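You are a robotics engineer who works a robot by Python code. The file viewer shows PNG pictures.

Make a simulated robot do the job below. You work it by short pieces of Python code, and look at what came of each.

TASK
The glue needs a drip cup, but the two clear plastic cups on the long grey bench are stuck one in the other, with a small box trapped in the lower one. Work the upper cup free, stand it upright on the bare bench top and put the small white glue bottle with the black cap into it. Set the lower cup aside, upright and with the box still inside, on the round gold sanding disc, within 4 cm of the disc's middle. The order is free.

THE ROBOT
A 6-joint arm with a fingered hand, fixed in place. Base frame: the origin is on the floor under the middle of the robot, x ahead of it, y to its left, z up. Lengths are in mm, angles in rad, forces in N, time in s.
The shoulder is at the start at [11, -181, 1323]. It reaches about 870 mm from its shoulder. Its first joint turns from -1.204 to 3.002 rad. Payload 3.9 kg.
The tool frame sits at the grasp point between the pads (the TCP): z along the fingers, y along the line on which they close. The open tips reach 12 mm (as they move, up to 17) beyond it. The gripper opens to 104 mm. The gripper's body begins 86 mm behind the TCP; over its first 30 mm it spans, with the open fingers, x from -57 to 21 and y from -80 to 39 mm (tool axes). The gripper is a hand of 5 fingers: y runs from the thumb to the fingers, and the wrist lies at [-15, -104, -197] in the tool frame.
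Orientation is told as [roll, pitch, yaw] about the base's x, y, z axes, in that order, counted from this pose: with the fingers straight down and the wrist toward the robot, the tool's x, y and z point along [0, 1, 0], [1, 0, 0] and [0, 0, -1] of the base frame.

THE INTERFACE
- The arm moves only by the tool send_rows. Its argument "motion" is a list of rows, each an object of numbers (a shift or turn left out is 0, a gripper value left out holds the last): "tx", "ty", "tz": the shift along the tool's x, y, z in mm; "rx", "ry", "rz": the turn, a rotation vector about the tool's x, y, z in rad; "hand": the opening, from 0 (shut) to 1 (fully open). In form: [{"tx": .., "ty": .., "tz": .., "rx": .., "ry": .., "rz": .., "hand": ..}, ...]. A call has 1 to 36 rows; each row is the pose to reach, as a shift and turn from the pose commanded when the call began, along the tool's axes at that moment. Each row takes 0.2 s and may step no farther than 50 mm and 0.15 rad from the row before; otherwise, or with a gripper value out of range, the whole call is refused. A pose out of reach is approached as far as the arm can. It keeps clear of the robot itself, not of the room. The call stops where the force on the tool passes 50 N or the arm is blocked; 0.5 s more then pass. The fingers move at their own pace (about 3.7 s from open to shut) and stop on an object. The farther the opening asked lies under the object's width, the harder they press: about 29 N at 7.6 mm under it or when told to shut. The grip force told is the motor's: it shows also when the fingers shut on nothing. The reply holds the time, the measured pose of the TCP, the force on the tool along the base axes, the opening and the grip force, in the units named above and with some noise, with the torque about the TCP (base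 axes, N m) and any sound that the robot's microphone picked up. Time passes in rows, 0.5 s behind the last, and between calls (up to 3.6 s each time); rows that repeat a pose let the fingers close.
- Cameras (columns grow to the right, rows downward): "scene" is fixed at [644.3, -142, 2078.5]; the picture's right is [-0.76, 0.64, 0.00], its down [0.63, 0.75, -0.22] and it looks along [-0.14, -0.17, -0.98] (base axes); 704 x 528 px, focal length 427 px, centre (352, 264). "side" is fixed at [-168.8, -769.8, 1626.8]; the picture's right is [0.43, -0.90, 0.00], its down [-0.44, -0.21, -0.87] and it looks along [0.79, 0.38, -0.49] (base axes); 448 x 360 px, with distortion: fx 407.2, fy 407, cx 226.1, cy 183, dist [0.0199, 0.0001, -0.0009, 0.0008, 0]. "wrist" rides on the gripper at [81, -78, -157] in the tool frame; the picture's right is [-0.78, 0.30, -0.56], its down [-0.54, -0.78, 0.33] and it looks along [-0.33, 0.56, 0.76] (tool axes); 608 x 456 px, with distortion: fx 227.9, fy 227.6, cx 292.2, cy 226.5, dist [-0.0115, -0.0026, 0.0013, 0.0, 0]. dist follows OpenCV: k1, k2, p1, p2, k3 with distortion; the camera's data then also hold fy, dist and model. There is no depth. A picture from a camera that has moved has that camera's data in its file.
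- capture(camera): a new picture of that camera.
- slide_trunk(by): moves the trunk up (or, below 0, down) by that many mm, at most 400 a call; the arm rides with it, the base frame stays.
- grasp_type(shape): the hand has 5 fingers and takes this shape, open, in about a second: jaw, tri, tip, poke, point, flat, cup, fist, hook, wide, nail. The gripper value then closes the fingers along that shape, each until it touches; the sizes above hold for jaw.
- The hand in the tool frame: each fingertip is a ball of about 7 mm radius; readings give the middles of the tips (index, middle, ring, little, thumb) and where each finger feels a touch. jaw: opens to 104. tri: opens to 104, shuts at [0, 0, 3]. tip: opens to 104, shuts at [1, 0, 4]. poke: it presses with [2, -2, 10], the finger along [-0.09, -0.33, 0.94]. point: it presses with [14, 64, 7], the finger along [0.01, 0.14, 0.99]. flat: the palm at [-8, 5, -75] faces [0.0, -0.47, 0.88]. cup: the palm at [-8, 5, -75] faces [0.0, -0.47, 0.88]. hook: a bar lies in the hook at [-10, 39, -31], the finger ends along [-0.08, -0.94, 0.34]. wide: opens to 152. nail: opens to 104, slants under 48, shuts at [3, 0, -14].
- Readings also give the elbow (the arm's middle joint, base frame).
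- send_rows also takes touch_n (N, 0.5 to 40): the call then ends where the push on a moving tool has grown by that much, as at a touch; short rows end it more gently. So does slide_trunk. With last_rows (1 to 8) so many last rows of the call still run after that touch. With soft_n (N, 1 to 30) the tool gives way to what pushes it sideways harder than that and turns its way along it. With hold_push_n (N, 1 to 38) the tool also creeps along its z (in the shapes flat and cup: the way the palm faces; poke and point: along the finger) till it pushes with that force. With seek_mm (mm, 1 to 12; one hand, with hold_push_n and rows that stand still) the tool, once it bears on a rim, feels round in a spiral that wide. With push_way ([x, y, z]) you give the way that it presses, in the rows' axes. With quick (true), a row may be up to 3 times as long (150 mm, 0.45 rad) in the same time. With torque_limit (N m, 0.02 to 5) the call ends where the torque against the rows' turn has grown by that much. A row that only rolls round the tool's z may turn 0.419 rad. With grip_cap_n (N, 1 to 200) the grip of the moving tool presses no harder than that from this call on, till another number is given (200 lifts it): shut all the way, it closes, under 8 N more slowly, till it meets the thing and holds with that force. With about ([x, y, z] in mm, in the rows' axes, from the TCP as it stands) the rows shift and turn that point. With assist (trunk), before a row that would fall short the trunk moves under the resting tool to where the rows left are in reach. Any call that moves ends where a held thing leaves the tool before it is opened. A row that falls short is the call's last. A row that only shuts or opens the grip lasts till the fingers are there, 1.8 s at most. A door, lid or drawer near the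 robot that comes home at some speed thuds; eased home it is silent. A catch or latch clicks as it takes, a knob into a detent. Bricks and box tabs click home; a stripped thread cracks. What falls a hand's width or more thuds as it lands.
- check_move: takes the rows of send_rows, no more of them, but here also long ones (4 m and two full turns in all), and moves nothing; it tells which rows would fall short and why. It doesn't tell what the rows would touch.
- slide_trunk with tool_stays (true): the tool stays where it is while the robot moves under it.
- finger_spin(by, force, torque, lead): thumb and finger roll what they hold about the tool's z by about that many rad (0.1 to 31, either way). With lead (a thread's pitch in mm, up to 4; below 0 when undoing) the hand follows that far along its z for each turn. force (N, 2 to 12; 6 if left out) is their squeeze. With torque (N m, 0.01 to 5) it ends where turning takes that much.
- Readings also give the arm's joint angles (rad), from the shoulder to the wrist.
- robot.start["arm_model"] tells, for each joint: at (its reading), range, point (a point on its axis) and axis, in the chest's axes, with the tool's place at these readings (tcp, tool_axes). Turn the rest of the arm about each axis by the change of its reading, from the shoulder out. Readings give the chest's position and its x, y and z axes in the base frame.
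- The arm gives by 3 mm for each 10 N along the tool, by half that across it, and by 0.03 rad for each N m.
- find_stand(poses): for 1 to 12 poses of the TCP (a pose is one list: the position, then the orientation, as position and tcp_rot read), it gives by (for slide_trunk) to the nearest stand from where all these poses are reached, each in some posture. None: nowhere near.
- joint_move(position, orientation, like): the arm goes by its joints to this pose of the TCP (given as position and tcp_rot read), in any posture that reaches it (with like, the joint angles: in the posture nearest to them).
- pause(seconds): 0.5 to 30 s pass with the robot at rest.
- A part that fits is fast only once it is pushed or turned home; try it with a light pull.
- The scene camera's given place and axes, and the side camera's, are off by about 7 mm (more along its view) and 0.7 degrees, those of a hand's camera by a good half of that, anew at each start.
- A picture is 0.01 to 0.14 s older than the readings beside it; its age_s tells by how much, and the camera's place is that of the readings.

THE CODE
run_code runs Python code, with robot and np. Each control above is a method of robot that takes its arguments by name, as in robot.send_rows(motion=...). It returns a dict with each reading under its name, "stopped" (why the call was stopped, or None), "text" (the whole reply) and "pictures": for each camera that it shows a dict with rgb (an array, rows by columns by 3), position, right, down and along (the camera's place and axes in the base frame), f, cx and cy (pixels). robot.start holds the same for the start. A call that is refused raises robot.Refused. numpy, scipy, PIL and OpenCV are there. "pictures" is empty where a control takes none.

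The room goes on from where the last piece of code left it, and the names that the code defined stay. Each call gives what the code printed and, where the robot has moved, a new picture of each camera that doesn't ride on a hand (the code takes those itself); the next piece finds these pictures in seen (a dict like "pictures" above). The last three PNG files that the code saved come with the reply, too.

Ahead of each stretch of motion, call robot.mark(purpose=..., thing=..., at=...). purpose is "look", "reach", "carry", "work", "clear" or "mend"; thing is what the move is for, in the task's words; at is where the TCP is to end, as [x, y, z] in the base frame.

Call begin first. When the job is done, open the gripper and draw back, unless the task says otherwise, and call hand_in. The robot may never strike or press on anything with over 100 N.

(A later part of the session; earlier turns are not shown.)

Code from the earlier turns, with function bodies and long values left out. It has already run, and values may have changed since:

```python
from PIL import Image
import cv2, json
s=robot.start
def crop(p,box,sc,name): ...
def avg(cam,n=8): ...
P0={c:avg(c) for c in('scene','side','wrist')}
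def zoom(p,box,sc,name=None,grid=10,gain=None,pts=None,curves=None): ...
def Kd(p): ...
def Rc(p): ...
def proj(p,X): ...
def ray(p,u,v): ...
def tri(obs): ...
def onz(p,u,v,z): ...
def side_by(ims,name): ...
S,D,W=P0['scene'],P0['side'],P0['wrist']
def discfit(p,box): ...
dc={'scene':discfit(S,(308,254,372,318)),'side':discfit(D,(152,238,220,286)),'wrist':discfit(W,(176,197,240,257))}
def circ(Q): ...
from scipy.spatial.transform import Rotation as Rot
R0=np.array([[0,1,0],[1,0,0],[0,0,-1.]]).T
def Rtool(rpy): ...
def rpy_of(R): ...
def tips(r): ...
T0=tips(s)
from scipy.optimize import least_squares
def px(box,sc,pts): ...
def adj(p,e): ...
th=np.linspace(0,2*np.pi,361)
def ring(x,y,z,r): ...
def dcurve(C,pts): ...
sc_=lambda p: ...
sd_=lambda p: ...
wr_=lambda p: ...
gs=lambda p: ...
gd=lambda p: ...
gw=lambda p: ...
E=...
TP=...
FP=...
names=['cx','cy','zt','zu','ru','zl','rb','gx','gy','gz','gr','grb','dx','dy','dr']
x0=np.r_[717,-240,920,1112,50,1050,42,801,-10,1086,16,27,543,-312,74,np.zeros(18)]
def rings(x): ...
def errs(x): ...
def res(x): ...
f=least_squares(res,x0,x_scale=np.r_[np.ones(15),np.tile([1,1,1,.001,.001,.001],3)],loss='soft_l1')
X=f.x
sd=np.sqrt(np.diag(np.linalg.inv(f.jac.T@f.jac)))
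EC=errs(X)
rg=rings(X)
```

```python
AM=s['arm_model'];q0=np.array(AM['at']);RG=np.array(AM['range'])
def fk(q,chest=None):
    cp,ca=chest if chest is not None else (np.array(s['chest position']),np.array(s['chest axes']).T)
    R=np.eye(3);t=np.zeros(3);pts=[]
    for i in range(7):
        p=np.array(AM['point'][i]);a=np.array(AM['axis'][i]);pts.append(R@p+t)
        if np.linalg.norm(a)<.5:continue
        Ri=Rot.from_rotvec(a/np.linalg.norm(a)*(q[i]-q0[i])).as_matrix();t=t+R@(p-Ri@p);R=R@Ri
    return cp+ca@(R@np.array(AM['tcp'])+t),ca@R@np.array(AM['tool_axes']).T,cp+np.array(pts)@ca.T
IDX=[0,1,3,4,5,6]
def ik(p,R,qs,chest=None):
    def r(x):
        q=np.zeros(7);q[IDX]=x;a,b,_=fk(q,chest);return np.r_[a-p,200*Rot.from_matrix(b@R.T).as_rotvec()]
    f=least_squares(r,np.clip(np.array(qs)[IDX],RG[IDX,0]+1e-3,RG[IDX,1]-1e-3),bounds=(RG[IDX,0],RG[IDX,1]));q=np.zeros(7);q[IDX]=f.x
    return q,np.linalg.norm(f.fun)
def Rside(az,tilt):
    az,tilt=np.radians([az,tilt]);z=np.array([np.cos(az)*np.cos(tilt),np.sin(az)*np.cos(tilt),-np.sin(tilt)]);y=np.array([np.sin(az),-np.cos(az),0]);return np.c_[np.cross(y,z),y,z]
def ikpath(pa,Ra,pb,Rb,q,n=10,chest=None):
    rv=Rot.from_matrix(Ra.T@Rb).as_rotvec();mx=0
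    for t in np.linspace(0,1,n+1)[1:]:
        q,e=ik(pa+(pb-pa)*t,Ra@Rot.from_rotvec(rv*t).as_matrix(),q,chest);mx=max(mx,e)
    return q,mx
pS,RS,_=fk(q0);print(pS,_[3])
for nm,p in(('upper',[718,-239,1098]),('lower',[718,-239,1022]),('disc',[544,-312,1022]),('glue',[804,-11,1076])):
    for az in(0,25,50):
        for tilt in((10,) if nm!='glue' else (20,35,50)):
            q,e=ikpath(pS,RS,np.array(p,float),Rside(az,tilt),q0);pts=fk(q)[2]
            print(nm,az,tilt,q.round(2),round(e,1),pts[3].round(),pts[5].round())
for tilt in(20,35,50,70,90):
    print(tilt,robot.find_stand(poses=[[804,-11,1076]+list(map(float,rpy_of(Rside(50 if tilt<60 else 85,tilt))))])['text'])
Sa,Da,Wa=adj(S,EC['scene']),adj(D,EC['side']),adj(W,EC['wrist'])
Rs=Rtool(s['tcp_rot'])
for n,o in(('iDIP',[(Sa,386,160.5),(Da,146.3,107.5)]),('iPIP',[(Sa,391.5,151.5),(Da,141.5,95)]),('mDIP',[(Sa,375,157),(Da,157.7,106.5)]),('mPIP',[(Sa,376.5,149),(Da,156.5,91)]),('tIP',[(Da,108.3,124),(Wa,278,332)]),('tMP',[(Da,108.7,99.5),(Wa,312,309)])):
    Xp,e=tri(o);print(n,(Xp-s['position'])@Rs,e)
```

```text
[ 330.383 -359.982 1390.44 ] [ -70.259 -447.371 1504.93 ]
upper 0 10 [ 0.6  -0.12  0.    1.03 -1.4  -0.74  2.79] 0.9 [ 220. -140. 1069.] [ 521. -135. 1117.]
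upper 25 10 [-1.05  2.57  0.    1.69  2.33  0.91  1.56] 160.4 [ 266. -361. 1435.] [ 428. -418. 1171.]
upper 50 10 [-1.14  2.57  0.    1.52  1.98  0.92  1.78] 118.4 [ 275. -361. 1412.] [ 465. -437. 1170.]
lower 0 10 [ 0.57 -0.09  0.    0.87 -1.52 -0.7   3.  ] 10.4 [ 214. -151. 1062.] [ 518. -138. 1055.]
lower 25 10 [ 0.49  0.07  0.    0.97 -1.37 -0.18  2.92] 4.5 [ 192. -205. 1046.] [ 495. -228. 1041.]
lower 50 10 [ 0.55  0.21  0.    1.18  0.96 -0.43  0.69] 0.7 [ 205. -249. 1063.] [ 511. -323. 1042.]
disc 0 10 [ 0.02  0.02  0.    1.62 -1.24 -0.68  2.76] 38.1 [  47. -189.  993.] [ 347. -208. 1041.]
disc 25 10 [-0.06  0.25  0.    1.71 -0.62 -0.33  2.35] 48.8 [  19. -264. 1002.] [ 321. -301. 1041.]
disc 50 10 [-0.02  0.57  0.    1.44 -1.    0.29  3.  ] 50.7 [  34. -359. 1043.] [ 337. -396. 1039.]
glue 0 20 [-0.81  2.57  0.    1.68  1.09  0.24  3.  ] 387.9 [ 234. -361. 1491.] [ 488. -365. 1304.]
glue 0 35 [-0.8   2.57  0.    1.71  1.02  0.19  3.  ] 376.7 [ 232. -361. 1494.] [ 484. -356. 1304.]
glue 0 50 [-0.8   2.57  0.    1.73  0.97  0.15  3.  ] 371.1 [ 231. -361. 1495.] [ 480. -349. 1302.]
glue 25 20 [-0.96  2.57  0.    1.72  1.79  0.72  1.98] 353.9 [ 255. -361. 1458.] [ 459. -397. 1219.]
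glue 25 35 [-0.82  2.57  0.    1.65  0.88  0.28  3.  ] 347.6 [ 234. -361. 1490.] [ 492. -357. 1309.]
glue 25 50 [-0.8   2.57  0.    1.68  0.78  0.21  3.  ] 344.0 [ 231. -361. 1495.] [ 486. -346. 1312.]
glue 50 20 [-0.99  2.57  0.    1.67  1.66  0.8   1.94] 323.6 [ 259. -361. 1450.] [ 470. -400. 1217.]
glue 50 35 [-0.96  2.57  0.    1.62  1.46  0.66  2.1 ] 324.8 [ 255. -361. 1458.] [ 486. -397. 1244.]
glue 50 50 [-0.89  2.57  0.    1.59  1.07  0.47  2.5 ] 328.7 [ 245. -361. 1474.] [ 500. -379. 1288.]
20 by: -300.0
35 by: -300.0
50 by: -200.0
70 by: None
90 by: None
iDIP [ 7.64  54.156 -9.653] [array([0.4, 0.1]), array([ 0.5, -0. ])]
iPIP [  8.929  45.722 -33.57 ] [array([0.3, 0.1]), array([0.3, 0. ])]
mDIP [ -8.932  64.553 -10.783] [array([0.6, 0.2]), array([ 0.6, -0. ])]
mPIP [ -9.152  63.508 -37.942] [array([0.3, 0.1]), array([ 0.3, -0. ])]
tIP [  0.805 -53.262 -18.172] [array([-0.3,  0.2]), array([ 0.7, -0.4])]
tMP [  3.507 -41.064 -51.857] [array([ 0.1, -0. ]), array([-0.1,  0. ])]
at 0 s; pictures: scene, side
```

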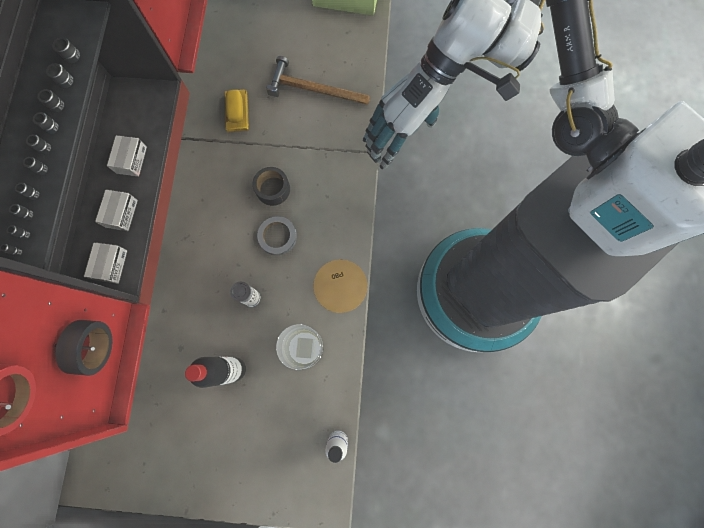

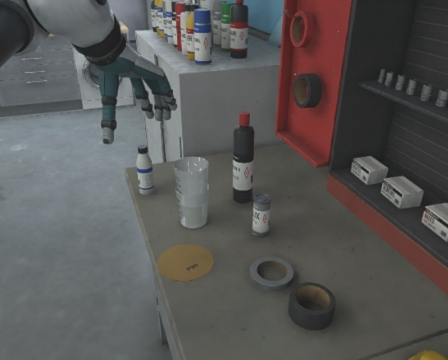

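```python
CP=np.array(s['chest position']);CA=np.array(s['chest axes']).T
def ch(dz):return (CP+[0,0,dz],CA)
def sols(p,R,dz=0):
    out=[]
    for w in([1.5,.6,0],[1.5,-.6,0],[0,-.6,1.5],[-1.5,.6,-2.9],[-1.5,-.6,2.9],[2.7,.6,-1.2],[0,.6,1.5],[-2.7,.6,-2]):
        q,e=ik(np.array(p,float),R,[.6,.2,0,1.1]+w,ch(dz))
        if e<1 and not any(np.abs(q-o).max()<.02 for o in out):out.append(q)
    return out
for dz in(0,-150):
  for nm,p in(('upper',[718,-239,1098]),('lower',[718,-239,1022]),('disc',[544,-312,1022]),('glue',[804,-11,1076])):
    for az in((-15,5,25) if nm!='glue' else (20,40)):
        for tilt in((10,) if nm!='glue' else (15,40)):
            so=sols(p,Rside(az,tilt),dz)
            print(dz,nm,az,tilt,[q[IDX].round(2) for q in so],fk(so[0],ch(dz))[2][[3,5]].round().tolist() if so else '', robot.find_stand(poses=[p+list(map(float,rpy_of(Rside(az,tilt))))])['text'] if dz==0 else '')
```

```text
0 upper -15 10 [array([ 0.7 , -0.15,  1.24,  1.83,  1.08, -0.61])] [[243.0, -131.0, 1091.0], [555.0, -87.0, 1118.0]] by: -200.0
0 upper 5 10 [array([ 0.55,  0.03,  1.47,  2.34,  0.8 , -0.94]), array([ 0.57, -0.1 ,  1.09, -1.3 , -0.65,  2.7 ])] [[207.0, -192.0, 1055.0], [513.0, -152.0, 1118.0]] by: -100.0
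0 upper 25 10 [array([ 0.52, -0.01,  1.27, -0.58, -0.41,  2.03])] [[200.0, -177.0, 1050.0], [495.0, -228.0, 1117.0]] by: -100.0
0 lower -15 10 [array([ 0.71, -0.15,  0.98,  1.69,  1.03, -0.33]), array([ 0.78, -0.14,  0.45, -1.72, -1.04, -2.94])] [[246.0, -132.0, 1094.0], [555.0, -87.0, 1042.0]] by: -200.0
0 lower 5 10 [array([ 0.52,  0.01,  1.3 ,  2.14,  0.68, -0.7 ])] [[199.0, -184.0, 1050.0], [513.0, -152.0, 1042.0]] by: -100.0
0 lower 25 10 [array([ 0.49,  0.07,  0.97, -1.37, -0.18,  2.92])] [[192.0, -205.0, 1046.0], [495.0, -228.0, 1041.0]] by: -100.0
0 disc -15 10 [array([ 0.09,  0.02,  1.9 ,  2.03,  1.06, -0.69]), array([ 0.12, -0.09,  1.49, -1.46, -0.94,  2.89])] [[69.0, -188.0, 996.0], [381.0, -160.0, 1042.0]] by: 0.0
0 disc 5 10 [array([-0.02,  0.34,  1.98,  2.48,  0.85, -0.74]), array([-0.  ,  0.07,  1.64, -1.15, -0.61,  2.71])] [[33.0, -290.0, 1010.0], [339.0, -225.0, 1042.0]] by: 0.0
0 disc 25 10 [array([-0.06,  0.25,  1.71, -0.62, -0.33,  2.35])] [[19.0, -264.0, 1002.0], [321.0, -301.0, 1041.0]] by: 0.0
0 glue 20 15 [array([ 1.02, -0.3 ,  0.58,  1.86,  0.61, -0.56])] [[296.0, -85.0, 1183.0], [586.0, 21.0, 1113.0]] by: -300.0
0 glue 20 40 []  by: -300.0
0 glue 40 15 [array([ 0.93, -0.11,  0.67,  2.86,  0.24, -1.51]), array([ 0.96, -0.17,  0.35, -2.  , -0.13, -2.94])] [[291.0, -145.0, 1148.0], [588.0, -56.0, 1113.0]] by: -100.0
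0 glue 40 40 [array([ 1.12, -0.15,  0.56,  2.8 ,  0.68, -1.71]), array([ 1.18, -0.3 ,  0.21, -0.82, -0.52,  1.94])] [[317.0, -133.0, 1205.0], [614.0, -34.0, 1191.0]] by: -300.0
-150 upper -15 10 [array([ 0.85, -0.15,  1.45,  1.99,  1.22, -0.98]), array([ 0.88, -0.23,  1.01, -1.39, -1.13,  2.59])] [[275.0, -131.0, 978.0], [555.0, -87.0, 1118.0]] 
-150 upper 5 10 [array([ 0.73,  0.06,  1.64,  2.55,  1.07, -1.23]), array([ 0.75, -0.17,  1.33, -0.97, -0.88,  2.17])] [[253.0, -201.0, 947.0], [513.0, -152.0, 1118.0]] 
-150 upper 25 10 [array([ 0.71, -0.03,  1.52, -0.33, -0.82,  1.7 ])] [[248.0, -170.0, 942.0], [495.0, -228.0, 1117.0]] 
-150 lower -15 10 [array([ 0.75, -0.15,  1.38,  1.92,  1.14, -0.81]), array([ 0.79, -0.21,  0.93, -1.47, -1.08,  2.78])] [[254.0, -130.0, 953.0], [555.0, -87.0, 1042.0]] 
-150 lower 5 10 [array([ 0.62,  0.05,  1.58,  2.47,  0.93, -1.11]), array([ 0.64, -0.14,  1.24, -1.1 , -0.76,  2.39])] [[226.0, -197.0, 921.0], [513.0, -152.0, 1042.0]] 
-150 lower 25 10 [array([ 0.59, -0.03,  1.43, -0.4 , -0.63,  1.81])] [[220.0, -172.0, 915.0], [495.0, -228.0, 1041.0]] 
-150 disc -15 10 [array([ 0.27,  0.08,  2.18,  2.24,  1.32, -1.09]), array([ 0.29, -0.18,  1.81, -1.24, -1.06,  2.32])] [[125.0, -207.0, 863.0], [381.0, -160.0, 1042.0]] 
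-150 disc 5 10 [array([ 0.18,  0.54,  2.23,  2.81,  1.25, -0.95]), array([ 0.19, -0.01,  2.02, -0.73, -0.93,  2.03])] [[90.0, -351.0, 899.0], [339.0, -225.0, 1042.0]] 
-150 disc 25 10 [array([ 0.09,  0.33,  2.12, -0.17, -0.84,  1.94])] [[68.0, -290.0, 864.0], [321.0, -301.0, 1041.0]] 
-150 glue 20 15 [array([ 1.04, -0.29,  0.98,  2.29,  0.83, -1.12]), array([ 1.09, -0.39,  0.55, -1.3 , -0.71,  2.57])] [[298.0, -85.0, 1038.0], [586.0, 21.0, 1113.0]] 
-150 glue 20 40 [array([ 1.44, -0.27,  0.45,  2.44,  1.08, -1.29])] [[331.0, -94.0, 1160.0], [617.0, 32.0, 1191.0]] 
-150 glue 40 15 [array([ 1.02, -0.33,  0.82, -0.57, -0.53,  1.79])] [[292.0, -73.0, 1033.0], [588.0, -56.0, 1113.0]] 
-150 glue 40 40 [array([ 1.29, -0.34,  0.54, -0.52, -0.89,  1.58])] [[318.0, -71.0, 1114.0], [614.0, -34.0, 1191.0]]
at 0 s; pictures: scene, side
```

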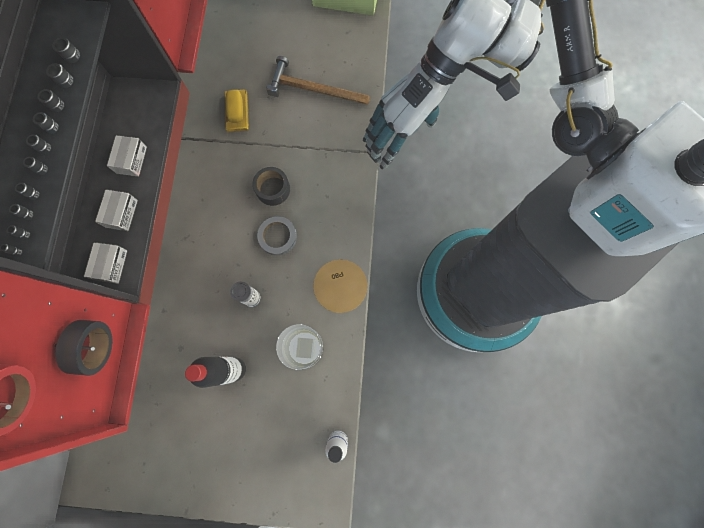

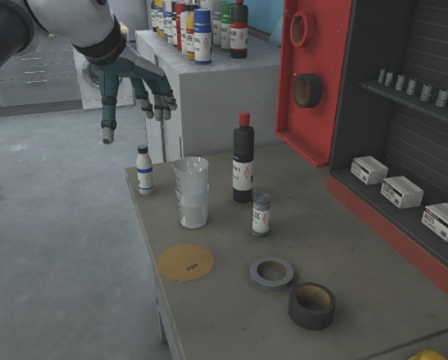

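```python
def pose(p,az,tilt): return list(map(float,p))+list(map(float,rpy_of(Rside(az,tilt))))
for z in(1100,):
    print(z,[(x,robot.find_stand(poses=[pose([x,-200,z],20,10)])['by']) for x in range(640,1100,20)])
for az in(10,20,30,40,50,60):
    print(az,[(t,robot.find_stand(poses=[pose([804,-11,1076],az,t)])['by'],robot.find_stand(poses=[pose([780,-60,1220],az,t)])['by']) for t in(10,20,30,40,50,60)])
print(robot.find_stand(poses=[pose([718,-239,1098],10,10),pose([718,-239,1022],10,10),pose([544,-312,1022],0,10),pose([450,-312,1040],0,10),pose([804,-11,1076],35,35)]))
```

```text
1100 [(640, 0.0), (660, 0.0), (680, 0.0), (700, 0.0), (720, -100.0), (740, -100.0), (760, -200.0), (780, -200.0), (800, -300.0), (820, -300.0), (840, -300.0), (860, -300.0), (880, -300.0), (900, -300.0), (920, None), (940, None), (960, None), (980, None), (1000, None), (1020, None), (1040, None), (1060, None), (1080, None)]
10 [(10, None, -200.0), (20, None, -100.0), (30, -300.0, 0.0), (40, None, None), (50, None, None), (60, None, None)]
20 [(10, -300.0, -200.0), (20, -300.0, -100.0), (30, -300.0, 0.0), (40, -300.0, 0.0), (50, None, None), (60, None, None)]
30 [(10, -300.0, -200.0), (20, -300.0, -100.0), (30, -300.0, 0.0), (40, -300.0, 0.0), (50, None, 0.0), (60, None, None)]
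40 [(10, -100.0, -200.0), (20, -100.0, -100.0), (30, -300.0, 0.0), (40, -300.0, 0.0), (50, -200.0, 0.0), (60, None, None)]
50 [(10, -300.0, -200.0), (20, -300.0, -100.0), (30, -300.0, 0.0), (40, -300.0, 0.0), (50, -200.0, 0.0), (60, None, None)]
60 [(10, -300.0, -200.0), (20, -300.0, -100.0), (30, -300.0, -100.0), (40, -300.0, 0.0), (50, -200.0, 0.0), (60, None, None)]
{'stopped': None, 'text': 'by: -100.0', 'by': -100.0, 'pictures': {}}
at 0 s; pictures: scene, side
```

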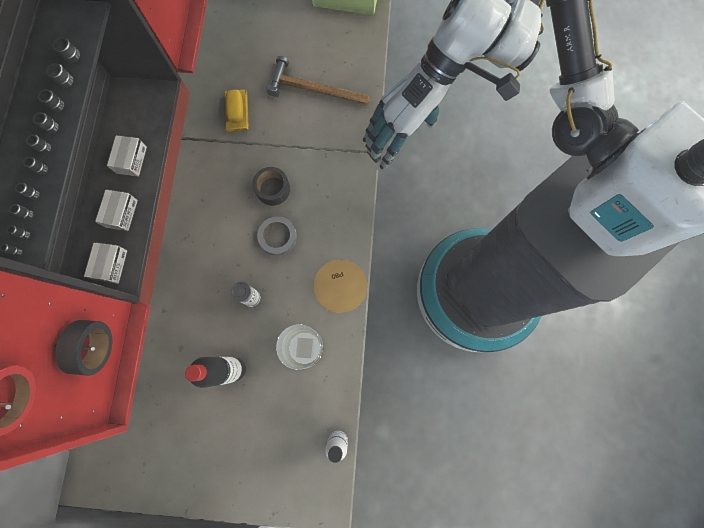

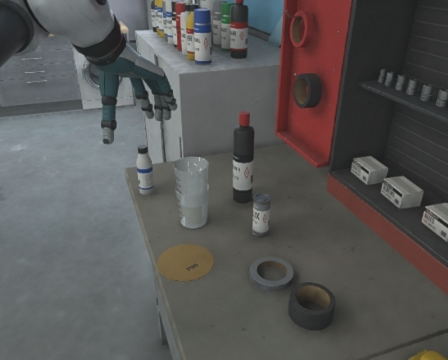

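```python
def fore_end(q,chest):
    cp,ca=chest;R=np.eye(3);t=np.zeros(3)
    for i in(0,1,3):
        p=np.array(AM['point'][i]);a=np.array(AM['axis'][i]);Ri=Rot.from_rotvec(a/np.linalg.norm(a)*(q[i]-q0[i])).as_matrix();t=t+R@(p-Ri@p);R=R@Ri
    return cp+ca@(R@(np.array(AM['point'][4])+206*np.array(AM['axis'][4]))+t)
pA=np.array([570,-240,1200.])
for qA in sols(pA,Rside(0,10)):
    print('sol',qA.round(2))
    for t in np.linspace(0,1,9):
        q=q0+(qA-q0)*t;p,R,pts=fk(q);print('   ',p.round(),R[:,2].round(2),pts[3].round(),pts[5].round())
for qA in sols(pA,Rside(0,10)):
    q=qA;p,R=pA,Rside(0,10);print()
    for nm,pp,az,t in(('pre',[570,-240,1050],0,10),('low',[718,-239,1020],0,10),('disc',[544,-312,1022],-10,10),('up',[544,-312,1098],-10,10),('lift',[544,-312,1165],-10,10),('spot',[700,-190,1025],5,10),('back',[640,-190,1100],10,20),('pre',[750,-45,1120],28,35),('glue',[804,-11,1076],28,35),('lift',[790,-30,1220],28,35),('over',[700,-190,1220],12,35),('in',[700,-190,1080],12,35)):
        pp=np.array(pp,float);q,e=ikpath(p,R,pp,Rside(az,t),q,6,ch(-150));p,R=pp,Rside(az,t)
        print(nm,q[IDX].round(2),round(e,1),fk(q,ch(-150))[2][3].round(),fore_end(q,ch(-150)).round())
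print([onz(Sa,u,v,921).round() for u,v in((390,5),(368,290),(352,520))])
```

```text
sol [ 0.31  0.01  0.    2.21  2.45  1.21 -1.28]
    [ 330. -360. 1390.] [ 0. -0. -1.] [ -70. -447. 1505.] [ 226. -375. 1588.]
    [ 390. -291. 1377.] [ 0.19  0.29 -0.94] [ -24. -491. 1439.] [ 264. -396. 1529.]
    [ 430. -233. 1394.] [ 0.35  0.6  -0.72] [  23. -511. 1363.] [ 300. -400. 1465.]
    [ 460. -204. 1426.] [ 0.47  0.8  -0.36] [  65. -506. 1282.] [ 331. -386. 1401.]
    [ 487. -212. 1452.] [0.59 0.8  0.04] [ 100. -477. 1202.] [ 356. -355. 1340.]
    [ 516. -245. 1447.] [0.73 0.6  0.34] [ 125. -426. 1130.] [ 372. -310. 1289.]
    [ 547. -279. 1397.] [0.87 0.29 0.4 ] [ 140. -357. 1073.] [ 380. -256. 1250.]
    [ 569. -284. 1307.] [0.98 0.04 0.19] [ 144. -274. 1033.] [ 380. -196. 1227.]
    [ 570. -240. 1200.] [ 0.98 -0.   -0.17] [ 138. -184. 1016.] [ 373. -136. 1220.]
sol [ 0.32 -0.34  0.    1.88 -1.09 -0.9   2.03]
    [ 330. -360. 1390.] [ 0. -0. -1.] [ -70. -447. 1505.] [ 226. -375. 1588.]
    [ 406. -384. 1384.] [ 0.21  0.09 -0.97] [ -17. -496. 1427.] [ 261. -408. 1552.]
    [ 473. -398. 1370.] [ 0.42  0.2  -0.88] [  37. -512. 1337.] [ 294. -429. 1501.]
    [ 527. -404. 1349.] [ 0.6   0.29 -0.74] [  85. -495. 1245.] [ 324. -431. 1439.]
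    [ 566. -401. 1317.] [ 0.75  0.32 -0.58] [ 122. -447. 1158.] [ 349. -411. 1371.]
    [ 589. -385. 1279.] [ 0.86  0.3  -0.42] [ 147. -372. 1088.] [ 367. -368. 1307.]
    [ 595. -352. 1240.] [ 0.93  0.22 -0.29] [ 157. -278. 1041.] [ 377. -303. 1256.]
    [ 587. -303. 1210.] [ 0.97  0.11 -0.21] [ 153. -174. 1023.] [ 379. -223. 1225.]
    [ 570. -240. 1200.] [ 0.98 -0.   -0.17] [ 137.  -70. 1037.] [ 373. -136. 1219.]

pre [ 0.31  0.01  2.21  2.45  1.21 -1.28] 0.0 [ 138. -184.  866.] [ 341. -183. 1093.]
low [ 0.64 -0.01  1.55  2.32  0.98 -1.04] 0.0 [ 231. -177.  925.] [ 495. -177. 1076.]
disc [ 0.24  0.18  2.21  2.39  1.32 -1.08] 0.0 [ 117. -242.  864.] [ 334. -213. 1076.]
up [ 0.41  0.22  2.27  2.46  1.49 -1.24] 0.0 [ 167. -253.  889.] [ 330. -215. 1144.]
lift [ 0.6   0.23  2.28  2.5   1.63 -1.37] 0.0 [ 215. -257.  923.] [ 327. -217. 1203.]
spot [ 0.57 -0.09  1.67  2.35  0.96 -1.14] 0.0 [ 213. -151.  912.] [ 470. -150. 1075.]
back [ 0.63 -0.03  1.98  2.63  1.37 -1.54] 0.0 [ 228. -172.  923.] [ 409. -175. 1168.]
pre [ 1.06 -0.2   1.29  2.7   1.3  -1.73] 0.0 [ 308. -115. 1041.] [ 542.  -92. 1234.]
glue [ 1.22 -0.23  0.82  2.61  1.03 -1.52] 0.0 [ 323. -107. 1090.] [ 602.  -56. 1201.]
lift [ 1.47 -0.19  0.8   2.72  1.23 -1.63] 0.0 [ 337. -120. 1168.] [ 585.  -76. 1339.]
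over [ 1.18 -0.01  1.51  2.66  1.65 -1.74] 0.0 [ 327. -179. 1074.] [ 487. -178. 1333.]
in [ 0.86 -0.01  1.62  2.66  1.46 -1.65] 0.0 [ 279. -178.  978.] [ 490. -178. 1198.]

pre [ 0.32 -0.34  1.88 -1.09 -0.9   2.03] 0.0 [137. -70. 887.] [ 401.  -91. 1037.]
low [ 0.67 -0.16  1.18 -1.23 -0.82  2.51] 0.0 [ 235. -129.  934.] [ 534. -106.  986.]
disc [ 0.26 -0.15  1.87 -1.13 -1.01  2.24] 0.0 [ 123. -132.  865.] [ 397. -141.  998.]
up [ 0.43 -0.18  1.95 -1.06 -1.14  2.  ] 0.0 [ 172. -120.  890.] [ 404. -136. 1086.]
lift [ 0.61 -0.2   1.97 -1.02 -1.27  1.84] 0.0 [ 220. -116.  924.] [ 409. -134. 1162.]
spot [ 0.6  -0.26  1.3  -1.21 -0.79  2.39] 0.0 [214. -96. 925.] [509. -68. 996.]
back [ 0.64 -0.37  1.7  -0.88 -1.11  1.7 ] 0.0 [219. -63. 943.] [ 457.  -67. 1133.]
pre [ 1.09 -0.4   1.03 -0.68 -1.15  1.62] 5.3 [ 294.  -52. 1059.] [ 555.   19. 1199.]
glue [ 1.27 -0.38  0.48 -0.82 -0.89  1.97] 3.4 [ 312.  -57. 1108.] [ 596.   48. 1138.]
lift [ 1.5  -0.36  0.53 -0.63 -1.1   1.78] 0.0 [ 321.  -63. 1181.] [ 588.   35. 1289.]
over [ 1.2  -0.25  1.26 -0.72 -1.48  1.57] 0.0 [ 320.  -99. 1083.] [ 531.  -69. 1300.]
in [ 0.87 -0.27  1.36 -0.77 -1.28  1.66] 0.0 [274. -94. 990.] [ 528.  -69. 1155.]
[array([-161., -906.,  921.]), array([ 494., -253.,  921.]), array([894., 152., 921.])]
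at 0 s; pictures: none, as the robot has not moved
```

```python
LOG=[]
def show(r):
    global cur
    cur=r;LOG.append(r);print(r['text'])
robot.mark(purpose='reach',thing='lower cup',at=[718,-239,1020])
show(robot.grasp_type(shape='wide'))
pp=pose([575,-240,1180],0,10)
show(robot.joint_move(position=pp[:3],orientation=pp[3:],like=[0.31,0.01,0,2.2,2.45,1.2,-1.25]))
```

```text
clock: 0.9
position: [329.8, -364.3, 1386.7]
tcp_rot: [0.004, -0.002, 0.001]
wrist_force: [0.1, -0.6, 0.5]
ft_torque: [0.01, -0.01, -0.05]
grip_width: 149.4
grip_force: 0.1
shape: wide
fingertips: [[5.7, 81.8, -13.0], [-11.1, 81.4, -10.8], [-28.0, 78.9, -13.1], [-44.2, 72.7, -32.9], [-0.7, -82.8, -14.5]]
joint angles: [0.576, 2.201, 0.0, 2.206, 2.059, -1.15, 0.552]
elbow: [-71.3, -450.0, 1501.1]
trunk travel left (down, up): [-425.0, 33.0]
chest position: [-30.3, -4.5, 1322.3]
chest axes: [[1.0, 0.0, -0.003], [0.0, 1.0, 0.0035], [0.003, -0.0035, 1.0]]
Traceback (most recent call last):
  File "code10", line 9, in <module>
    show(robot.joint_move(position=pp[:3],orientation=pp[3:],like=[0.31,0.01,0,2.2,2.45,1.2,-1.25]))
         ~~~~~~~~~~~~~~~~^^^^^^^^^^^^^^^^^^^^^^^^^^^^^^^^^^^^^^^^^^^^^^^^^^^^^^^^^^^^^^^^^^^^^^^^^^
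Refused: it found no way there; nothing moved
at 1 s; pictures: scene, side
```

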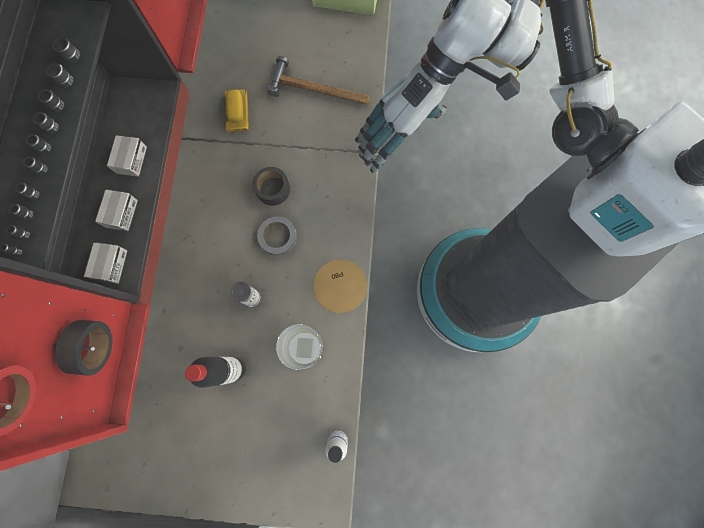

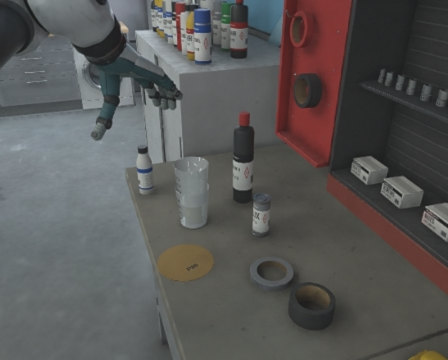

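```python
def rel(p,R,pb=None,Rb=None):
    pb=np.array(cur['position']) if pb is None else pb;Rb=Rtool(cur['tcp_rot']) if Rb is None else Rb
    t=Rb.T@(np.array(p)-pb);r=Rot.from_matrix(Rb.T@R).as_rotvec()
    return dict(zip(('tx','ty','tz','rx','ry','rz'),map(float,np.r_[t,r])))
for p,az,t in(([575,-240,1180],0,10),([575,-240,1230],0,10),([590,-245,1260],0,10),([590,-250,1220],5,10),([590,-250,1220],0,30),([600,-260,1200],10,10),([600,-240,1200],-10,10)):
    p=np.array(p,float);qA,e=ik(p,Rside(az,t),[0.31,0.01,0,2.2,2.45,1.2,-1.25])
    ts=np.linspace(0,1,21);Q=np.array([fk(q0+(qA-q0)*u)[0] for u in ts]);d=(p-pS)/np.linalg.norm(p-pS);V=Q-pS
    print(p,az,t,qA.round(2),round(e,1),np.linalg.norm(V-np.outer(V@d,d),axis=1).max().round(),np.linalg.norm(V-np.outer(ts,p-pS),axis=1).max().round())
    print('   ',robot.check_move(motion=[rel(p,Rside(az,t))])['text'])
```

```text
[ 575. -240. 1180.] 0 10 [ 0.28  0.01  0.    2.17  2.43  1.16 -1.23] 0.0 178.0 185.0
    would fall short: row 1 (row 1: the arm can't take that pose from this posture; short by 302.0 mm and 1.763 rad; another posture of the arm reaches the last pose; with assist the robot looks for a place from which the rows are in reach)
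fingertips at the last pose, as now bent (base frame): [[565.0, -322.0, 1190.0], [564.0, -321.0, 1173.0], [559.0, -319.0, 1157.0], [536.0, -313.0, 1145.0], [562.0, -157.0, 1183.0]]
[ 575. -240. 1230.] 0 10 [ 0.39  0.01  0.    2.21  2.47  1.28 -1.33] 0.0 185.0 190.0
    would fall short: row 1 (row 1: the arm can't take that pose from this posture; short by 271.0 mm and 1.71 rad; another posture of the arm reaches the last pose; with assist the robot looks for a place from which the rows are in reach)
fingertips at the last pose, as now bent (base frame): [[565.0, -322.0, 1240.0], [564.0, -321.0, 1223.0], [559.0, -319.0, 1207.0], [536.0, -313.0, 1195.0], [563.0, -157.0, 1233.0]]
[ 590. -245. 1260.] 0 10 [ 0.49  0.04  0.    2.17  2.5   1.34 -1.36] 0.0 191.0 196.0
    would fall short: row 1 (row 1: the arm can't take that pose from this posture; short by 256.0 mm and 1.641 rad; another posture of the arm reaches the last pose; with assist the robot looks for a place from which the rows are in reach)
fingertips at the last pose, as now bent (base frame): [[580.0, -327.0, 1270.0], [579.0, -326.0, 1253.0], [574.0, -324.0, 1237.0], [551.0, -318.0, 1225.0], [578.0, -162.0, 1263.0]]
[ 590. -250. 1220.] 5 10 [ 0.39  0.17  0.    2.16  2.65  1.25 -1.26] 0.0 184.0 192.0
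    would fall short: row 1 (row 1: the arm can't take that pose from this posture; short by 279.0 mm and 1.641 rad; another posture of the arm reaches the last pose; with assist the robot looks for a place from which the rows are in reach)
fingertips at the last pose, as now bent (base frame): [[587.0, -332.0, 1230.0], [586.0, -331.0, 1213.0], [581.0, -330.0, 1197.0], [558.0, -326.0, 1185.0], [570.0, -168.0, 1223.0]]
[ 590. -250. 1220.] 0 30 [ 0.59  0.07  0.    2.1   2.55  1.64 -1.58] 0.0 223.0 248.0
    would fall short: row 1 (row 1: joint 6 at its end (1 is at the shoulder); short by 111.0 mm and 0.611 rad; another posture of the arm reaches the last pose; with assist the robot looks for a place from which the rows are in reach)
fingertips at the last pose, as now bent (base frame): [[583.0, -332.0, 1234.0], [576.0, -331.0, 1218.0], [566.0, -329.0, 1205.0], [541.0, -323.0, 1201.0], [579.0, -167.0, 1228.0]]
[ 600. -260. 1200.] 10 10 [ 0.36  0.3   0.    2.1   2.8   1.17 -1.19] 0.0 179.0 190.0
    would fall short: row 1 (row 1: the arm can't take that pose from this posture; short by 297.0 mm and 1.623 rad; another posture of the arm reaches the last pose; with assist the robot looks for a place from which the rows are in reach)
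fingertips at the last pose, as now bent (base frame): [[604.0, -343.0, 1210.0], [603.0, -342.0, 1193.0], [598.0, -341.0, 1177.0], [574.0, -339.0, 1165.0], [573.0, -180.0, 1203.0]]
[ 600. -240. 1200.] -10 10 [ 0.41 -0.17  0.    2.03  2.12  1.18 -1.2 ] 0.0 184.0 192.0
    would fall short: row 1 (row 1: the arm can't take that pose from this posture; short by 303.0 mm and 1.833 rad; another posture of the arm reaches the last pose; with assist the robot looks for a place from which the rows are in reach)
fingertips at the last pose, as now bent (base frame): [[576.0, -318.0, 1210.0], [575.0, -317.0, 1193.0], [570.0, -315.0, 1177.0], [549.0, -305.0, 1165.0], [602.0, -156.0, 1203.0]]
at 1 s; pictures: scene, side
```

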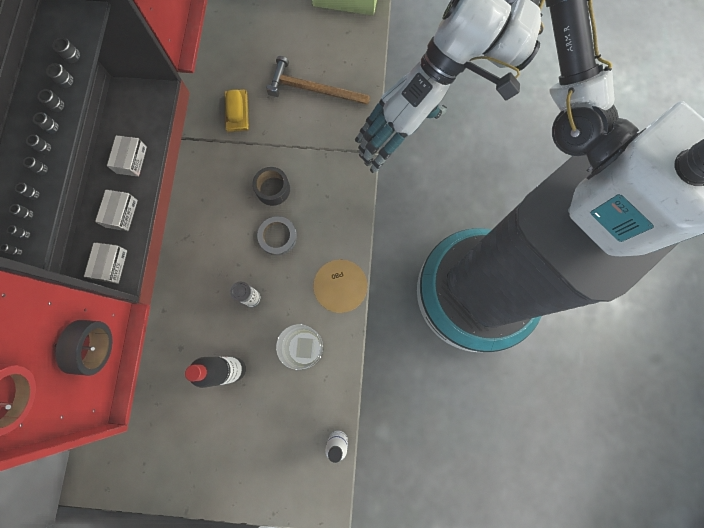

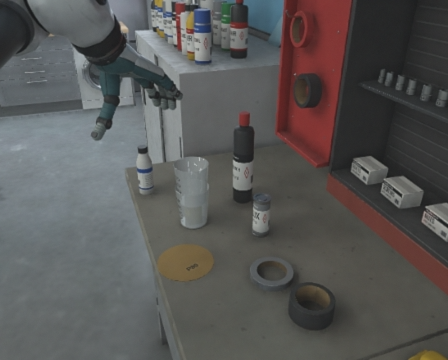

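```python
import itertools
out=[]
for x,y,z,az,t in itertools.product((540,590),(-280,-240,-200),(1150,1200),(-8,0,8),(-10,0,10)):
    p=np.array([x,y,z],float);qA,e=ik(p,Rside(az,t),[0.31,0.01,0,2.2,2.45,1.2,-1.25])
    if e>.5:continue
    ts=np.linspace(0,1,11);Q=np.array([fk(q0+(qA-q0)*u)[0] for u in ts]);d=(p-pS)/np.linalg.norm(p-pS);V=Q-pS
    out.append((np.linalg.norm(V-np.outer(V@d,d),axis=1).max().round(),x,y,z,az,t,qA.round(2)))
out.sort(key=lambda o:o[0])
for t in(-10,0,10):
    for o in [o for o in out if o[5]==t][:10]:print(o)
```

```text
(np.float64(123.0), 590, -200, 1150, 8, -10, array([ 0.15, -0.09,  0.  ,  2.  ,  2.15,  0.62, -0.75]))
(np.float64(127.0), 540, -200, 1150, 8, -10, array([ 0.  , -0.1 ,  0.  ,  2.17,  2.18,  0.61, -0.79]))
(np.float64(128.0), 540, -200, 1150, 0, -10, array([ 0.02, -0.28,  0.  ,  2.13,  1.89,  0.61, -0.72]))
(np.float64(128.0), 590, -200, 1150, 0, -10, array([ 0.18, -0.23,  0.  ,  1.96,  1.86,  0.66, -0.65]))
(np.float64(128.0), 590, -200, 1200, 8, -10, array([ 0.21, -0.07,  0.  ,  2.08,  2.3 ,  0.71, -0.92]))
(np.float64(129.0), 590, -200, 1200, 0, -10, array([ 0.23, -0.22,  0.  ,  2.05,  2.01,  0.72, -0.84]))
(np.float64(133.0), 540, -200, 1200, 0, -10, array([ 0.09, -0.27,  0.  ,  2.22,  2.06,  0.69, -0.93]))
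(np.float64(133.0), 540, -200, 1200, 8, -10, array([ 0.07, -0.08,  0.  ,  2.25,  2.33,  0.72, -0.97]))
(np.float64(133.0), 590, -200, 1200, -8, -10, array([ 0.27, -0.36,  0.  ,  1.98,  1.71,  0.75, -0.72]))
(np.float64(135.0), 590, -240, 1150, 8, -10, array([ 0.15,  0.08,  0.  ,  2.01,  2.25,  0.68, -0.69]))
(np.float64(141.0), 590, -200, 1150, 8, 0, array([ 0.18, -0.05,  0.  ,  2.06,  2.38,  0.8 , -1.04]))
(np.float64(144.0), 540, -200, 1150, 8, 0, array([ 0.04, -0.06,  0.  ,  2.23,  2.41,  0.81, -1.08]))
(np.float64(144.0), 590, -200, 1150, 0, 0, array([ 0.2 , -0.2 ,  0.  ,  2.03,  2.11,  0.81, -0.97]))
(np.float64(145.0), 540, -200, 1150, 0, 0, array([ 0.05, -0.25,  0.  ,  2.2 ,  2.14,  0.78, -1.04]))
(np.float64(147.0), 590, -200, 1200, 8, 0, array([ 0.26, -0.04,  0.  ,  2.13,  2.47,  0.91, -1.16]))
(np.float64(148.0), 590, -200, 1200, 0, 0, array([ 0.27, -0.2 ,  0.  ,  2.1 ,  2.2 ,  0.9 , -1.12]))
(np.float64(149.0), 590, -200, 1150, -8, 0, array([ 0.24, -0.33,  0.  ,  1.97,  1.83,  0.84, -0.86]))
(np.float64(150.0), 540, -200, 1200, 0, 0, array([ 0.13, -0.25,  0.  ,  2.27,  2.23,  0.88, -1.2 ]))
(np.float64(150.0), 590, -200, 1200, -8, 0, array([ 0.3 , -0.34,  0.  ,  2.04,  1.92,  0.9 , -1.02]))
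(np.float64(151.0), 540, -200, 1200, 8, 0, array([ 0.13, -0.04,  0.  ,  2.3 ,  2.49,  0.94, -1.2 ]))
(np.float64(159.0), 590, -200, 1150, 8, 10, array([ 0.23, -0.03,  0.  ,  2.1 ,  2.51,  1.  , -1.26]))
(np.float64(162.0), 540, -200, 1150, 8, 10, array([ 0.1 , -0.04,  0.  ,  2.27,  2.53,  1.03, -1.29]))
(np.float64(162.0), 590, -200, 1150, 0, 10, array([ 0.25, -0.19,  0.  ,  2.07,  2.26,  1.  , -1.21]))
(np.float64(163.0), 540, -200, 1150, -8, 10, array([ 0.13, -0.4 ,  0.  ,  2.19,  2.  ,  0.94, -1.21]))
(np.float64(163.0), 540, -200, 1150, 0, 10, array([ 0.11, -0.23,  0.  ,  2.24,  2.27,  0.98, -1.28]))
(np.float64(166.0), 590, -200, 1150, -8, 10, array([ 0.28, -0.32,  0.  ,  2.01,  1.99,  1.01, -1.12]))
(np.float64(167.0), 590, -200, 1200, 0, 10, array([ 0.34, -0.19,  0.  ,  2.13,  2.3 ,  1.1 , -1.33]))
(np.float64(167.0), 590, -200, 1200, 8, 10, array([ 0.33, -0.03,  0.  ,  2.15,  2.56,  1.13, -1.35]))
(np.float64(168.0), 540, -200, 1200, 0, 10, array([ 0.2 , -0.25,  0.  ,  2.31,  2.31,  1.09, -1.41]))
(np.float64(169.0), 590, -240, 1150, 8, 10, array([ 0.24,  0.16,  0.  ,  2.09,  2.63,  1.06, -1.17]))
at 1 s; pictures: none, as the robot has not moved
```

```python
robot.mark(purpose='reach',thing='lower cup',at=[718,-239,1020])
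for p,az,t in(([590,-245,1160],6,5),([590,-240,1160],8,0),([590,-240,1155],8,-10),([590,-215,1150],8,-10)):
    qA,e=ik(np.array(p,float),Rside(az,t),[0.31,0.01,0,2.2,2.45,1.2,-1.25]);pp=pose(p,az,t)
    try:
        show(robot.joint_move(position=pp[:3],orientation=pp[3:],like=list(map(float,qA))));print(p,az,t,qA);break
    except robot.Refused as ex: print(p,az,t,ex)
```

```text
[590, -245, 1160] 6 5 it found no way there; nothing moved
[590, -240, 1160] 8 0 it found no way there; nothing moved
[590, -240, 1155] 8 -10 it found no way there; nothing moved
[590, -215, 1150] 8 -10 it found no way there; nothing moved
at 1 s; pictures: scene, side
```

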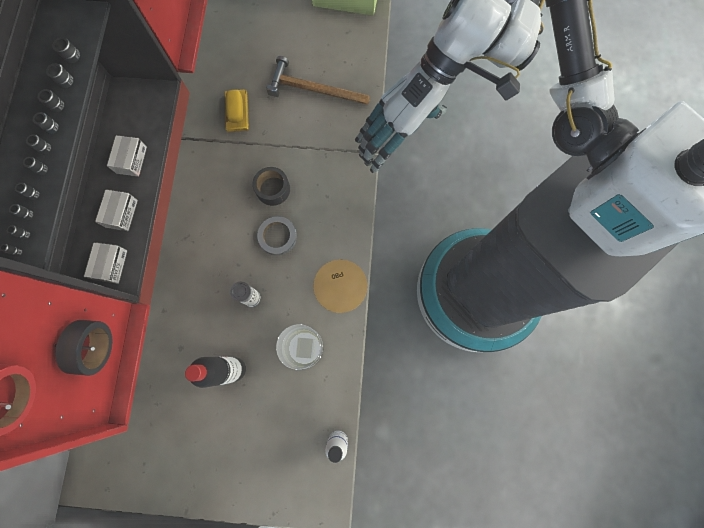

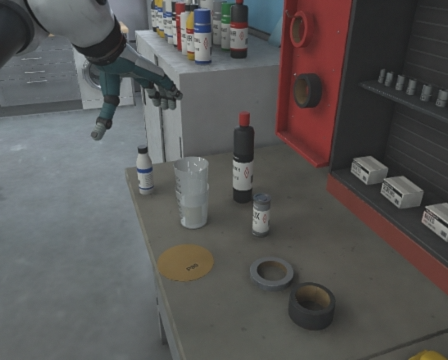

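```python
def chk(rows): return robot.check_move(motion=rows)['text'].split('\n')[0]
for p,az,t in(([804,-11,1076],20,15),([718,-239,1022],5,10),([790,-239,1150],0,10),([830,-239,1200],0,10)):
    print(p,az,t,[q[IDX].round(2) for q in sols(p,Rside(az,t))],chk([rel(p,Rside(az,t))]))
qc=np.array(cur['joint angles'])
for qA in sols([590,-245,1160],Rside(6,5)):
    rows=[rel(*fk(qc+(qA-qc)*u)[:2]) for u in np.linspace(0,1,25)[1:]]
    print(qA,chk(rows))
```

```text
[804, -11, 1076] 20 15 [array([ 1.02, -0.3 ,  0.58,  1.86,  0.61, -0.56])] would fall short: row 1 (row 1: joint 2, 6 at its end (1 is at the shoulder); short by 375.0 mm and 0.96 rad; another posture of the arm reaches the last pose; with assist the robot looks for a place from which the rows are in reach)
[718, -239, 1022] 5 10 [array([ 0.52,  0.01,  1.3 ,  2.14,  0.68, -0.7 ])] would fall short: row 1 (row 1: the arm can't take that pose from this posture; short by 482.0 mm and 1.71 rad; another posture of the arm reaches the last pose; with assist the robot looks for a place from which the rows are in reach)
[790, -239, 1150] 0 10 [array([ 0.87, -0.02,  1.08,  2.15,  0.83, -0.79]), array([ 0.92, -0.1 ,  0.63, -1.45, -0.74,  2.92])] would fall short: row 1 (row 1: joint 6 at its end (1 is at the shoulder); short by 256.0 mm and 0.96 rad; another posture of the arm reaches the last pose; with assist the robot looks for a place from which the rows are in reach)
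[830, -239, 1200] 0 10 [array([ 1.11, -0.02,  0.78,  2.11,  0.81, -0.72])] would fall short: row 1 (row 1: joint 6 at its end (1 is at the shoulder); short by 266.0 mm and 0.977 rad; another posture of the arm reaches the last pose; with assist the robot looks for a place from which the rows are in reach)
[ 0.234  0.132  0.     2.09   2.537  0.994 -1.078] would fall short: row 6, 7, 17, 18, 19, 20, 21, 22, 23, 24 (row 6: joint 4 at its end (1 is at the shoulder); short by 14.0 mm and 0.087 rad; another posture of the arm reaches the last pose; with assist the robot looks for a place from which the rows are in reach)
[ 0.249 -0.205  0.     1.779 -1.041 -0.708  2.239] would fall short: row 14, 15, 16, 17, 18, 19, 20, 21, 22, 23, 24 (row 14: joint 6 at its end (1 is at the shoulder); short by 18.0 mm and 0.087 rad; another posture of the arm reaches the last pose; with assist the robot looks for a place from which the rows are in reach)
at 1 s; pictures: scene, side
```

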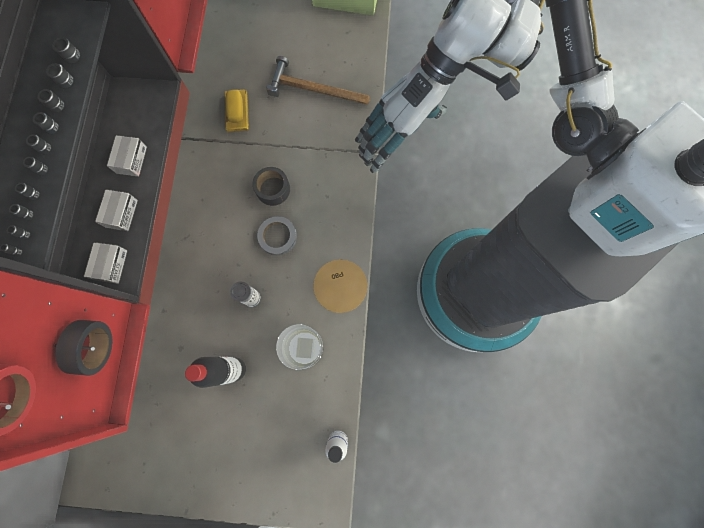

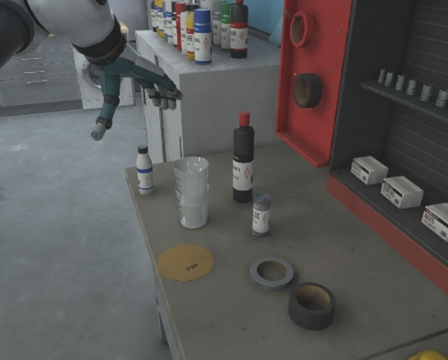

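```python
for dz in(-130,-200):
    pA=np.array([595,-285,1180.]);qB,e=ik(pA,Rside(20,10),[.3,.1,0,1.9,-.4,-.6,1.9]);print(qB,e)
    if dz==-130:
      for t in np.linspace(0,1,9):
        q=q0+(qB-q0)*t;p,R,pts=fk(q);print('   ',p.round(),R[:,2].round(2),pts[3].round(),pts[5].round())
    q=qB;p,R=pA+[0,0,dz],Rside(20,10);print()
    for nm,pp,az,t in(('pre',[595,-285,1050],20,10),('low',[718,-239,1020],20,10),('disc',[544,-312,1022],15,10),('up',[544,-312,1098],15,10),('lift',[544,-312,1165],15,10),('spot',[700,-190,1025],30,10),('back',[640,-220,1100],35,20),('pre',[760,-60,1120],50,35),('glue',[804,-11,1076],50,35),('lift',[780,-50,1220],50,35),('over',[700,-190,1220],40,35),('in',[700,-190,1080],40,35)):
        pp=np.array(pp,float);q,e=ikpath(p,R,pp,Rside(az,t),q,6,ch(dz));p,R=pp,Rside(az,t)
        print(nm,q[IDX].round(2),round(e,1),fk(q,ch(dz))[2][3].round(),fore_end(q,ch(dz)).round())
```

```text
[ 0.289  0.068  0.     1.952 -0.361 -0.864  1.814] 8.438430522178904e-13
    [ 330. -360. 1390.] [ 0. -0. -1.] [ -70. -447. 1505.] [ 226. -375. 1588.]
    [ 393. -374. 1379.] [ 0.16  0.1  -0.98] [ -24. -490. 1441.] [ 258. -403. 1555.]
    [ 452. -381. 1363.] [ 0.32  0.22 -0.92] [  21. -510. 1367.] [ 289. -423. 1511.]
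    [ 502. -382. 1342.] [ 0.47  0.34 -0.82] [  62. -508. 1288.] [ 317. -431. 1458.]
    [ 543. -378. 1315.] [ 0.59  0.43 -0.68] [  95. -482. 1209.] [ 341. -425. 1399.]
    [ 572. -368. 1283.] [ 0.71  0.47 -0.53] [ 120. -434. 1138.] [ 359. -404. 1339.]
    [ 591. -350. 1247.] [ 0.8   0.46 -0.39] [ 134. -369. 1078.] [ 370. -367. 1282.]
    [ 598. -322. 1211.] [ 0.87  0.41 -0.26] [ 138. -290. 1036.] [ 375. -316. 1234.]
    [ 595. -285. 1180.] [ 0.93  0.34 -0.17] [ 132. -204. 1015.] [ 374. -254. 1199.]

pre [ 0.29  0.07  1.95 -0.36 -0.86  1.81] 0.0 [ 132. -204.  885.] [ 389. -198. 1049.]
low [ 0.57 -0.06  1.35 -0.65 -0.58  2.03] 0.0 [ 214. -163.  931.] [ 509. -157. 1007.]
disc [ 0.1   0.14  2.05 -0.48 -0.84  2.  ] 0.0 [  73. -227.  870.] [ 343. -211. 1010.]
up [ 0.27  0.14  2.17 -0.37 -1.09  1.84] 0.0 [ 126. -229.  885.] [ 346. -208. 1095.]
lift [ 0.46  0.14  2.21 -0.31 -1.31  1.73] 0.0 [ 183. -229.  913.] [ 347. -206. 1168.]
spot [ 0.52 -0.11  1.52 -0.35 -0.62  1.68] 0.0 [ 199. -143.  922.] [ 483. -138. 1032.]
back [ 0.58  0.    1.9  -0.06 -1.18  1.4 ] 0.0 [ 216. -182.  932.] [ 427. -182. 1151.]
pre [ 1.07 -0.25  1.14 -0.15 -1.12  1.17] 0.0 [ 305. -100. 1063.] [ 563.  -62. 1221.]
glue [ 1.19 -0.29  0.7  -0.24 -0.81  1.31] 0.0 [ 315.  -86. 1101.] [ 603.  -14. 1169.]
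lift [ 1.35 -0.24  0.89 -0.13 -1.15  1.23] 0.0 [ 331. -103. 1152.] [ 581.  -52. 1318.]
over [ 1.12 -0.06  1.47 -0.1  -1.5   1.2 ] 0.0 [ 321. -161. 1076.] [ 504. -158. 1319.]
in [ 0.81 -0.06  1.55 -0.11 -1.26  1.21] 0.0 [ 269. -160.  986.] [ 504. -158. 1179.]
[ 0.289  0.068  0.     1.952 -0.361 -0.864  1.814] 8.438430522178904e-13

pre [ 0.44  0.07  2.03 -0.3  -1.08  1.71] 0.0 [ 177. -204.  837.] [ 390. -196. 1054.]
low [ 0.67 -0.07  1.46 -0.53 -0.75  1.86] 0.0 [ 238. -157.  882.] [ 511. -153. 1016.]
disc [ 0.26  0.14  2.16 -0.38 -1.07  1.85] 0.0 [ 122. -229.  814.] [ 346. -208. 1019.]
up [ 0.47  0.14  2.21 -0.31 -1.32  1.73] 0.0 [ 186. -229.  845.] [ 348. -206. 1102.]
lift [ 0.69  0.14  2.2  -0.29 -1.5   1.64] 0.0 [ 242. -226.  889.] [ 349. -205. 1174.]
spot [ 0.63 -0.13  1.61 -0.3  -0.81  1.6 ] 0.0 [ 226. -140.  874.] [ 484. -137. 1036.]
back [ 0.75  0.    1.9  -0.06 -1.35  1.39] 0.0 [ 256. -182.  900.] [ 428. -182. 1151.]
pre [ 1.21 -0.24  1.09 -0.13 -1.22  1.19] 0.0 [ 322. -102. 1038.] [ 562.  -62. 1220.]
glue [ 1.31 -0.29  0.68 -0.21 -0.91  1.31] 0.0 [ 325.  -87. 1070.] [ 603.  -14. 1169.]
lift [ 1.56 -0.22  0.71 -0.09 -1.17  1.25] 0.0 [ 334. -108. 1147.] [ 581.  -52. 1317.]
over [ 1.31 -0.06  1.35 -0.09 -1.56  1.21] 0.0 [ 337. -163. 1065.] [ 504. -158. 1319.]
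in [ 0.96 -0.06  1.54 -0.1  -1.4   1.2 ] 0.0 [ 297. -160.  956.] [ 504. -158. 1179.]
at 1 s; pictures: none, as the robot has not moved
```

```python
robot.mark(purpose='reach',thing='lower cup',at=[718,-239,1020])
for p,az,t in(([595,-285,1180],20,10),([560,-297,1200],20,10),([540,-310,1230],22,15)):
    qA,e=ik(np.array(p,float),Rside(az,t),qB);pp=pose(p,az,t)
    try:
        show(robot.joint_move(position=pp[:3],orientation=pp[3:],like=list(map(float,qA))));print(p,az,t,qA);break
    except robot.Refused as ex: print(p,az,t,ex)
```

```text
clock: 5.7
position: [595.0, -285.5, 1179.8]
tcp_rot: [1.397, 0.001, -1.222]
wrist_force: [-0.5, -0.3, -0.1]
ft_torque: [0.01, -0.01, 0.02]
grip_width: 152.3
grip_force: 0.0
shape: wide
fingertips: [[6.7, 83.4, -13.9], [-10.7, 83.0, -14.7], [-28.0, 84.3, -16.7], [-45.6, 77.3, -35.7], [0.2, -82.9, -14.9]]
joint angles: [-0.929, 2.564, 0.0, 2.014, -0.126, -1.272, -1.997]
elbow: [250.4, -364.1, 1463.1]
trunk travel left (down, up): [-425.0, 33.0]
chest position: [-27.7, -4.6, 1322.2]
chest axes: [[1.0, 0.0, -0.0047], [0.0, 1.0, 0.003], [0.0047, -0.003, 1.0]]
[595, -285, 1180] 20 10 [ 0.289  0.068  0.     1.952 -0.361 -0.864  1.814]
at 6 s; pictures: scene, side
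```

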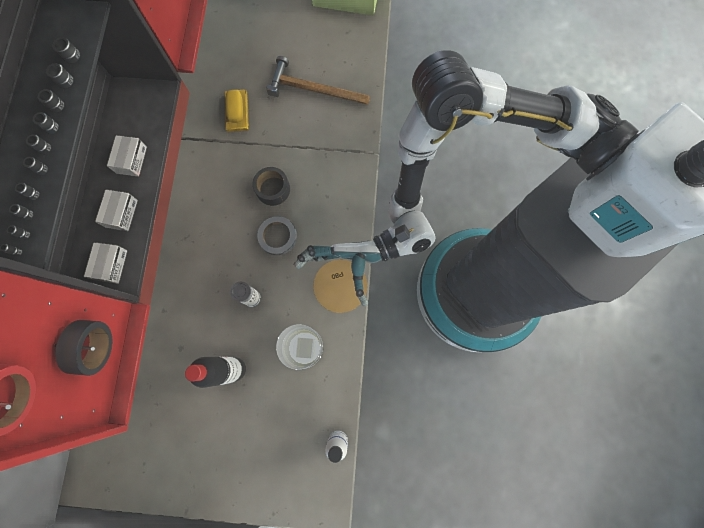

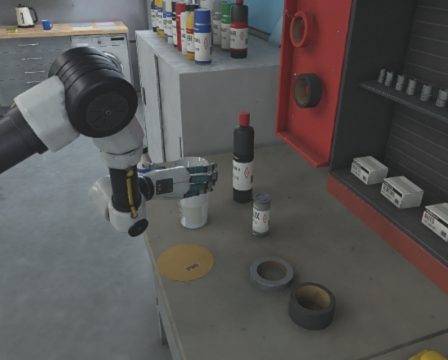

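```python
P1={c:avg(c) for c in('scene','side','wrist')};r1=cur
S1=adj(P1['scene'],EC['scene'])
zoom(S1,(400,40,704,370),4,'a.png',grid=20,gain=1,curves=[proj(S1,[[0,-4.6,z] for z in range(0,1400,50)])])
rg=rings(X);W1=adj(P1['wrist'],EC['wrist'])
zoom(W1,(0,0,608,456),2,'b.png',grid=50,curves=[proj(W1,rg[n][::5]) for n in('urim','lrim','base','ubase','cap','gbase','disc')],pts=proj(W1,tips(cur)))
zoom(S1,(285,225,405,320),10,'c.png',pts=proj(S1,tips(cur)))
print(fk(cur['joint angles'],(np.array(cur['chest position']),np.array(cur['chest axes']).T)))
```

```text
(array([ 595.602, -281.697, 1181.727]), array([[ 0.164,  0.341,  0.926],
       [ 0.063, -0.94 ,  0.335],
       [ 0.984,  0.004, -0.176]]), array([[  13.107, -111.504, 1323.088],
       [  13.157, -181.205, 1323.132],
       [  80.092, -235.403, 1372.552],
       [ 253.87 , -361.779, 1463.985],
       [ 303.665, -353.867, 1375.932],
       [ 374.95 , -250.588, 1201.227],
       [ 426.933, -266.954, 1193.646]]))
at 6 s; pictures: a.png, b.png, c.png
```

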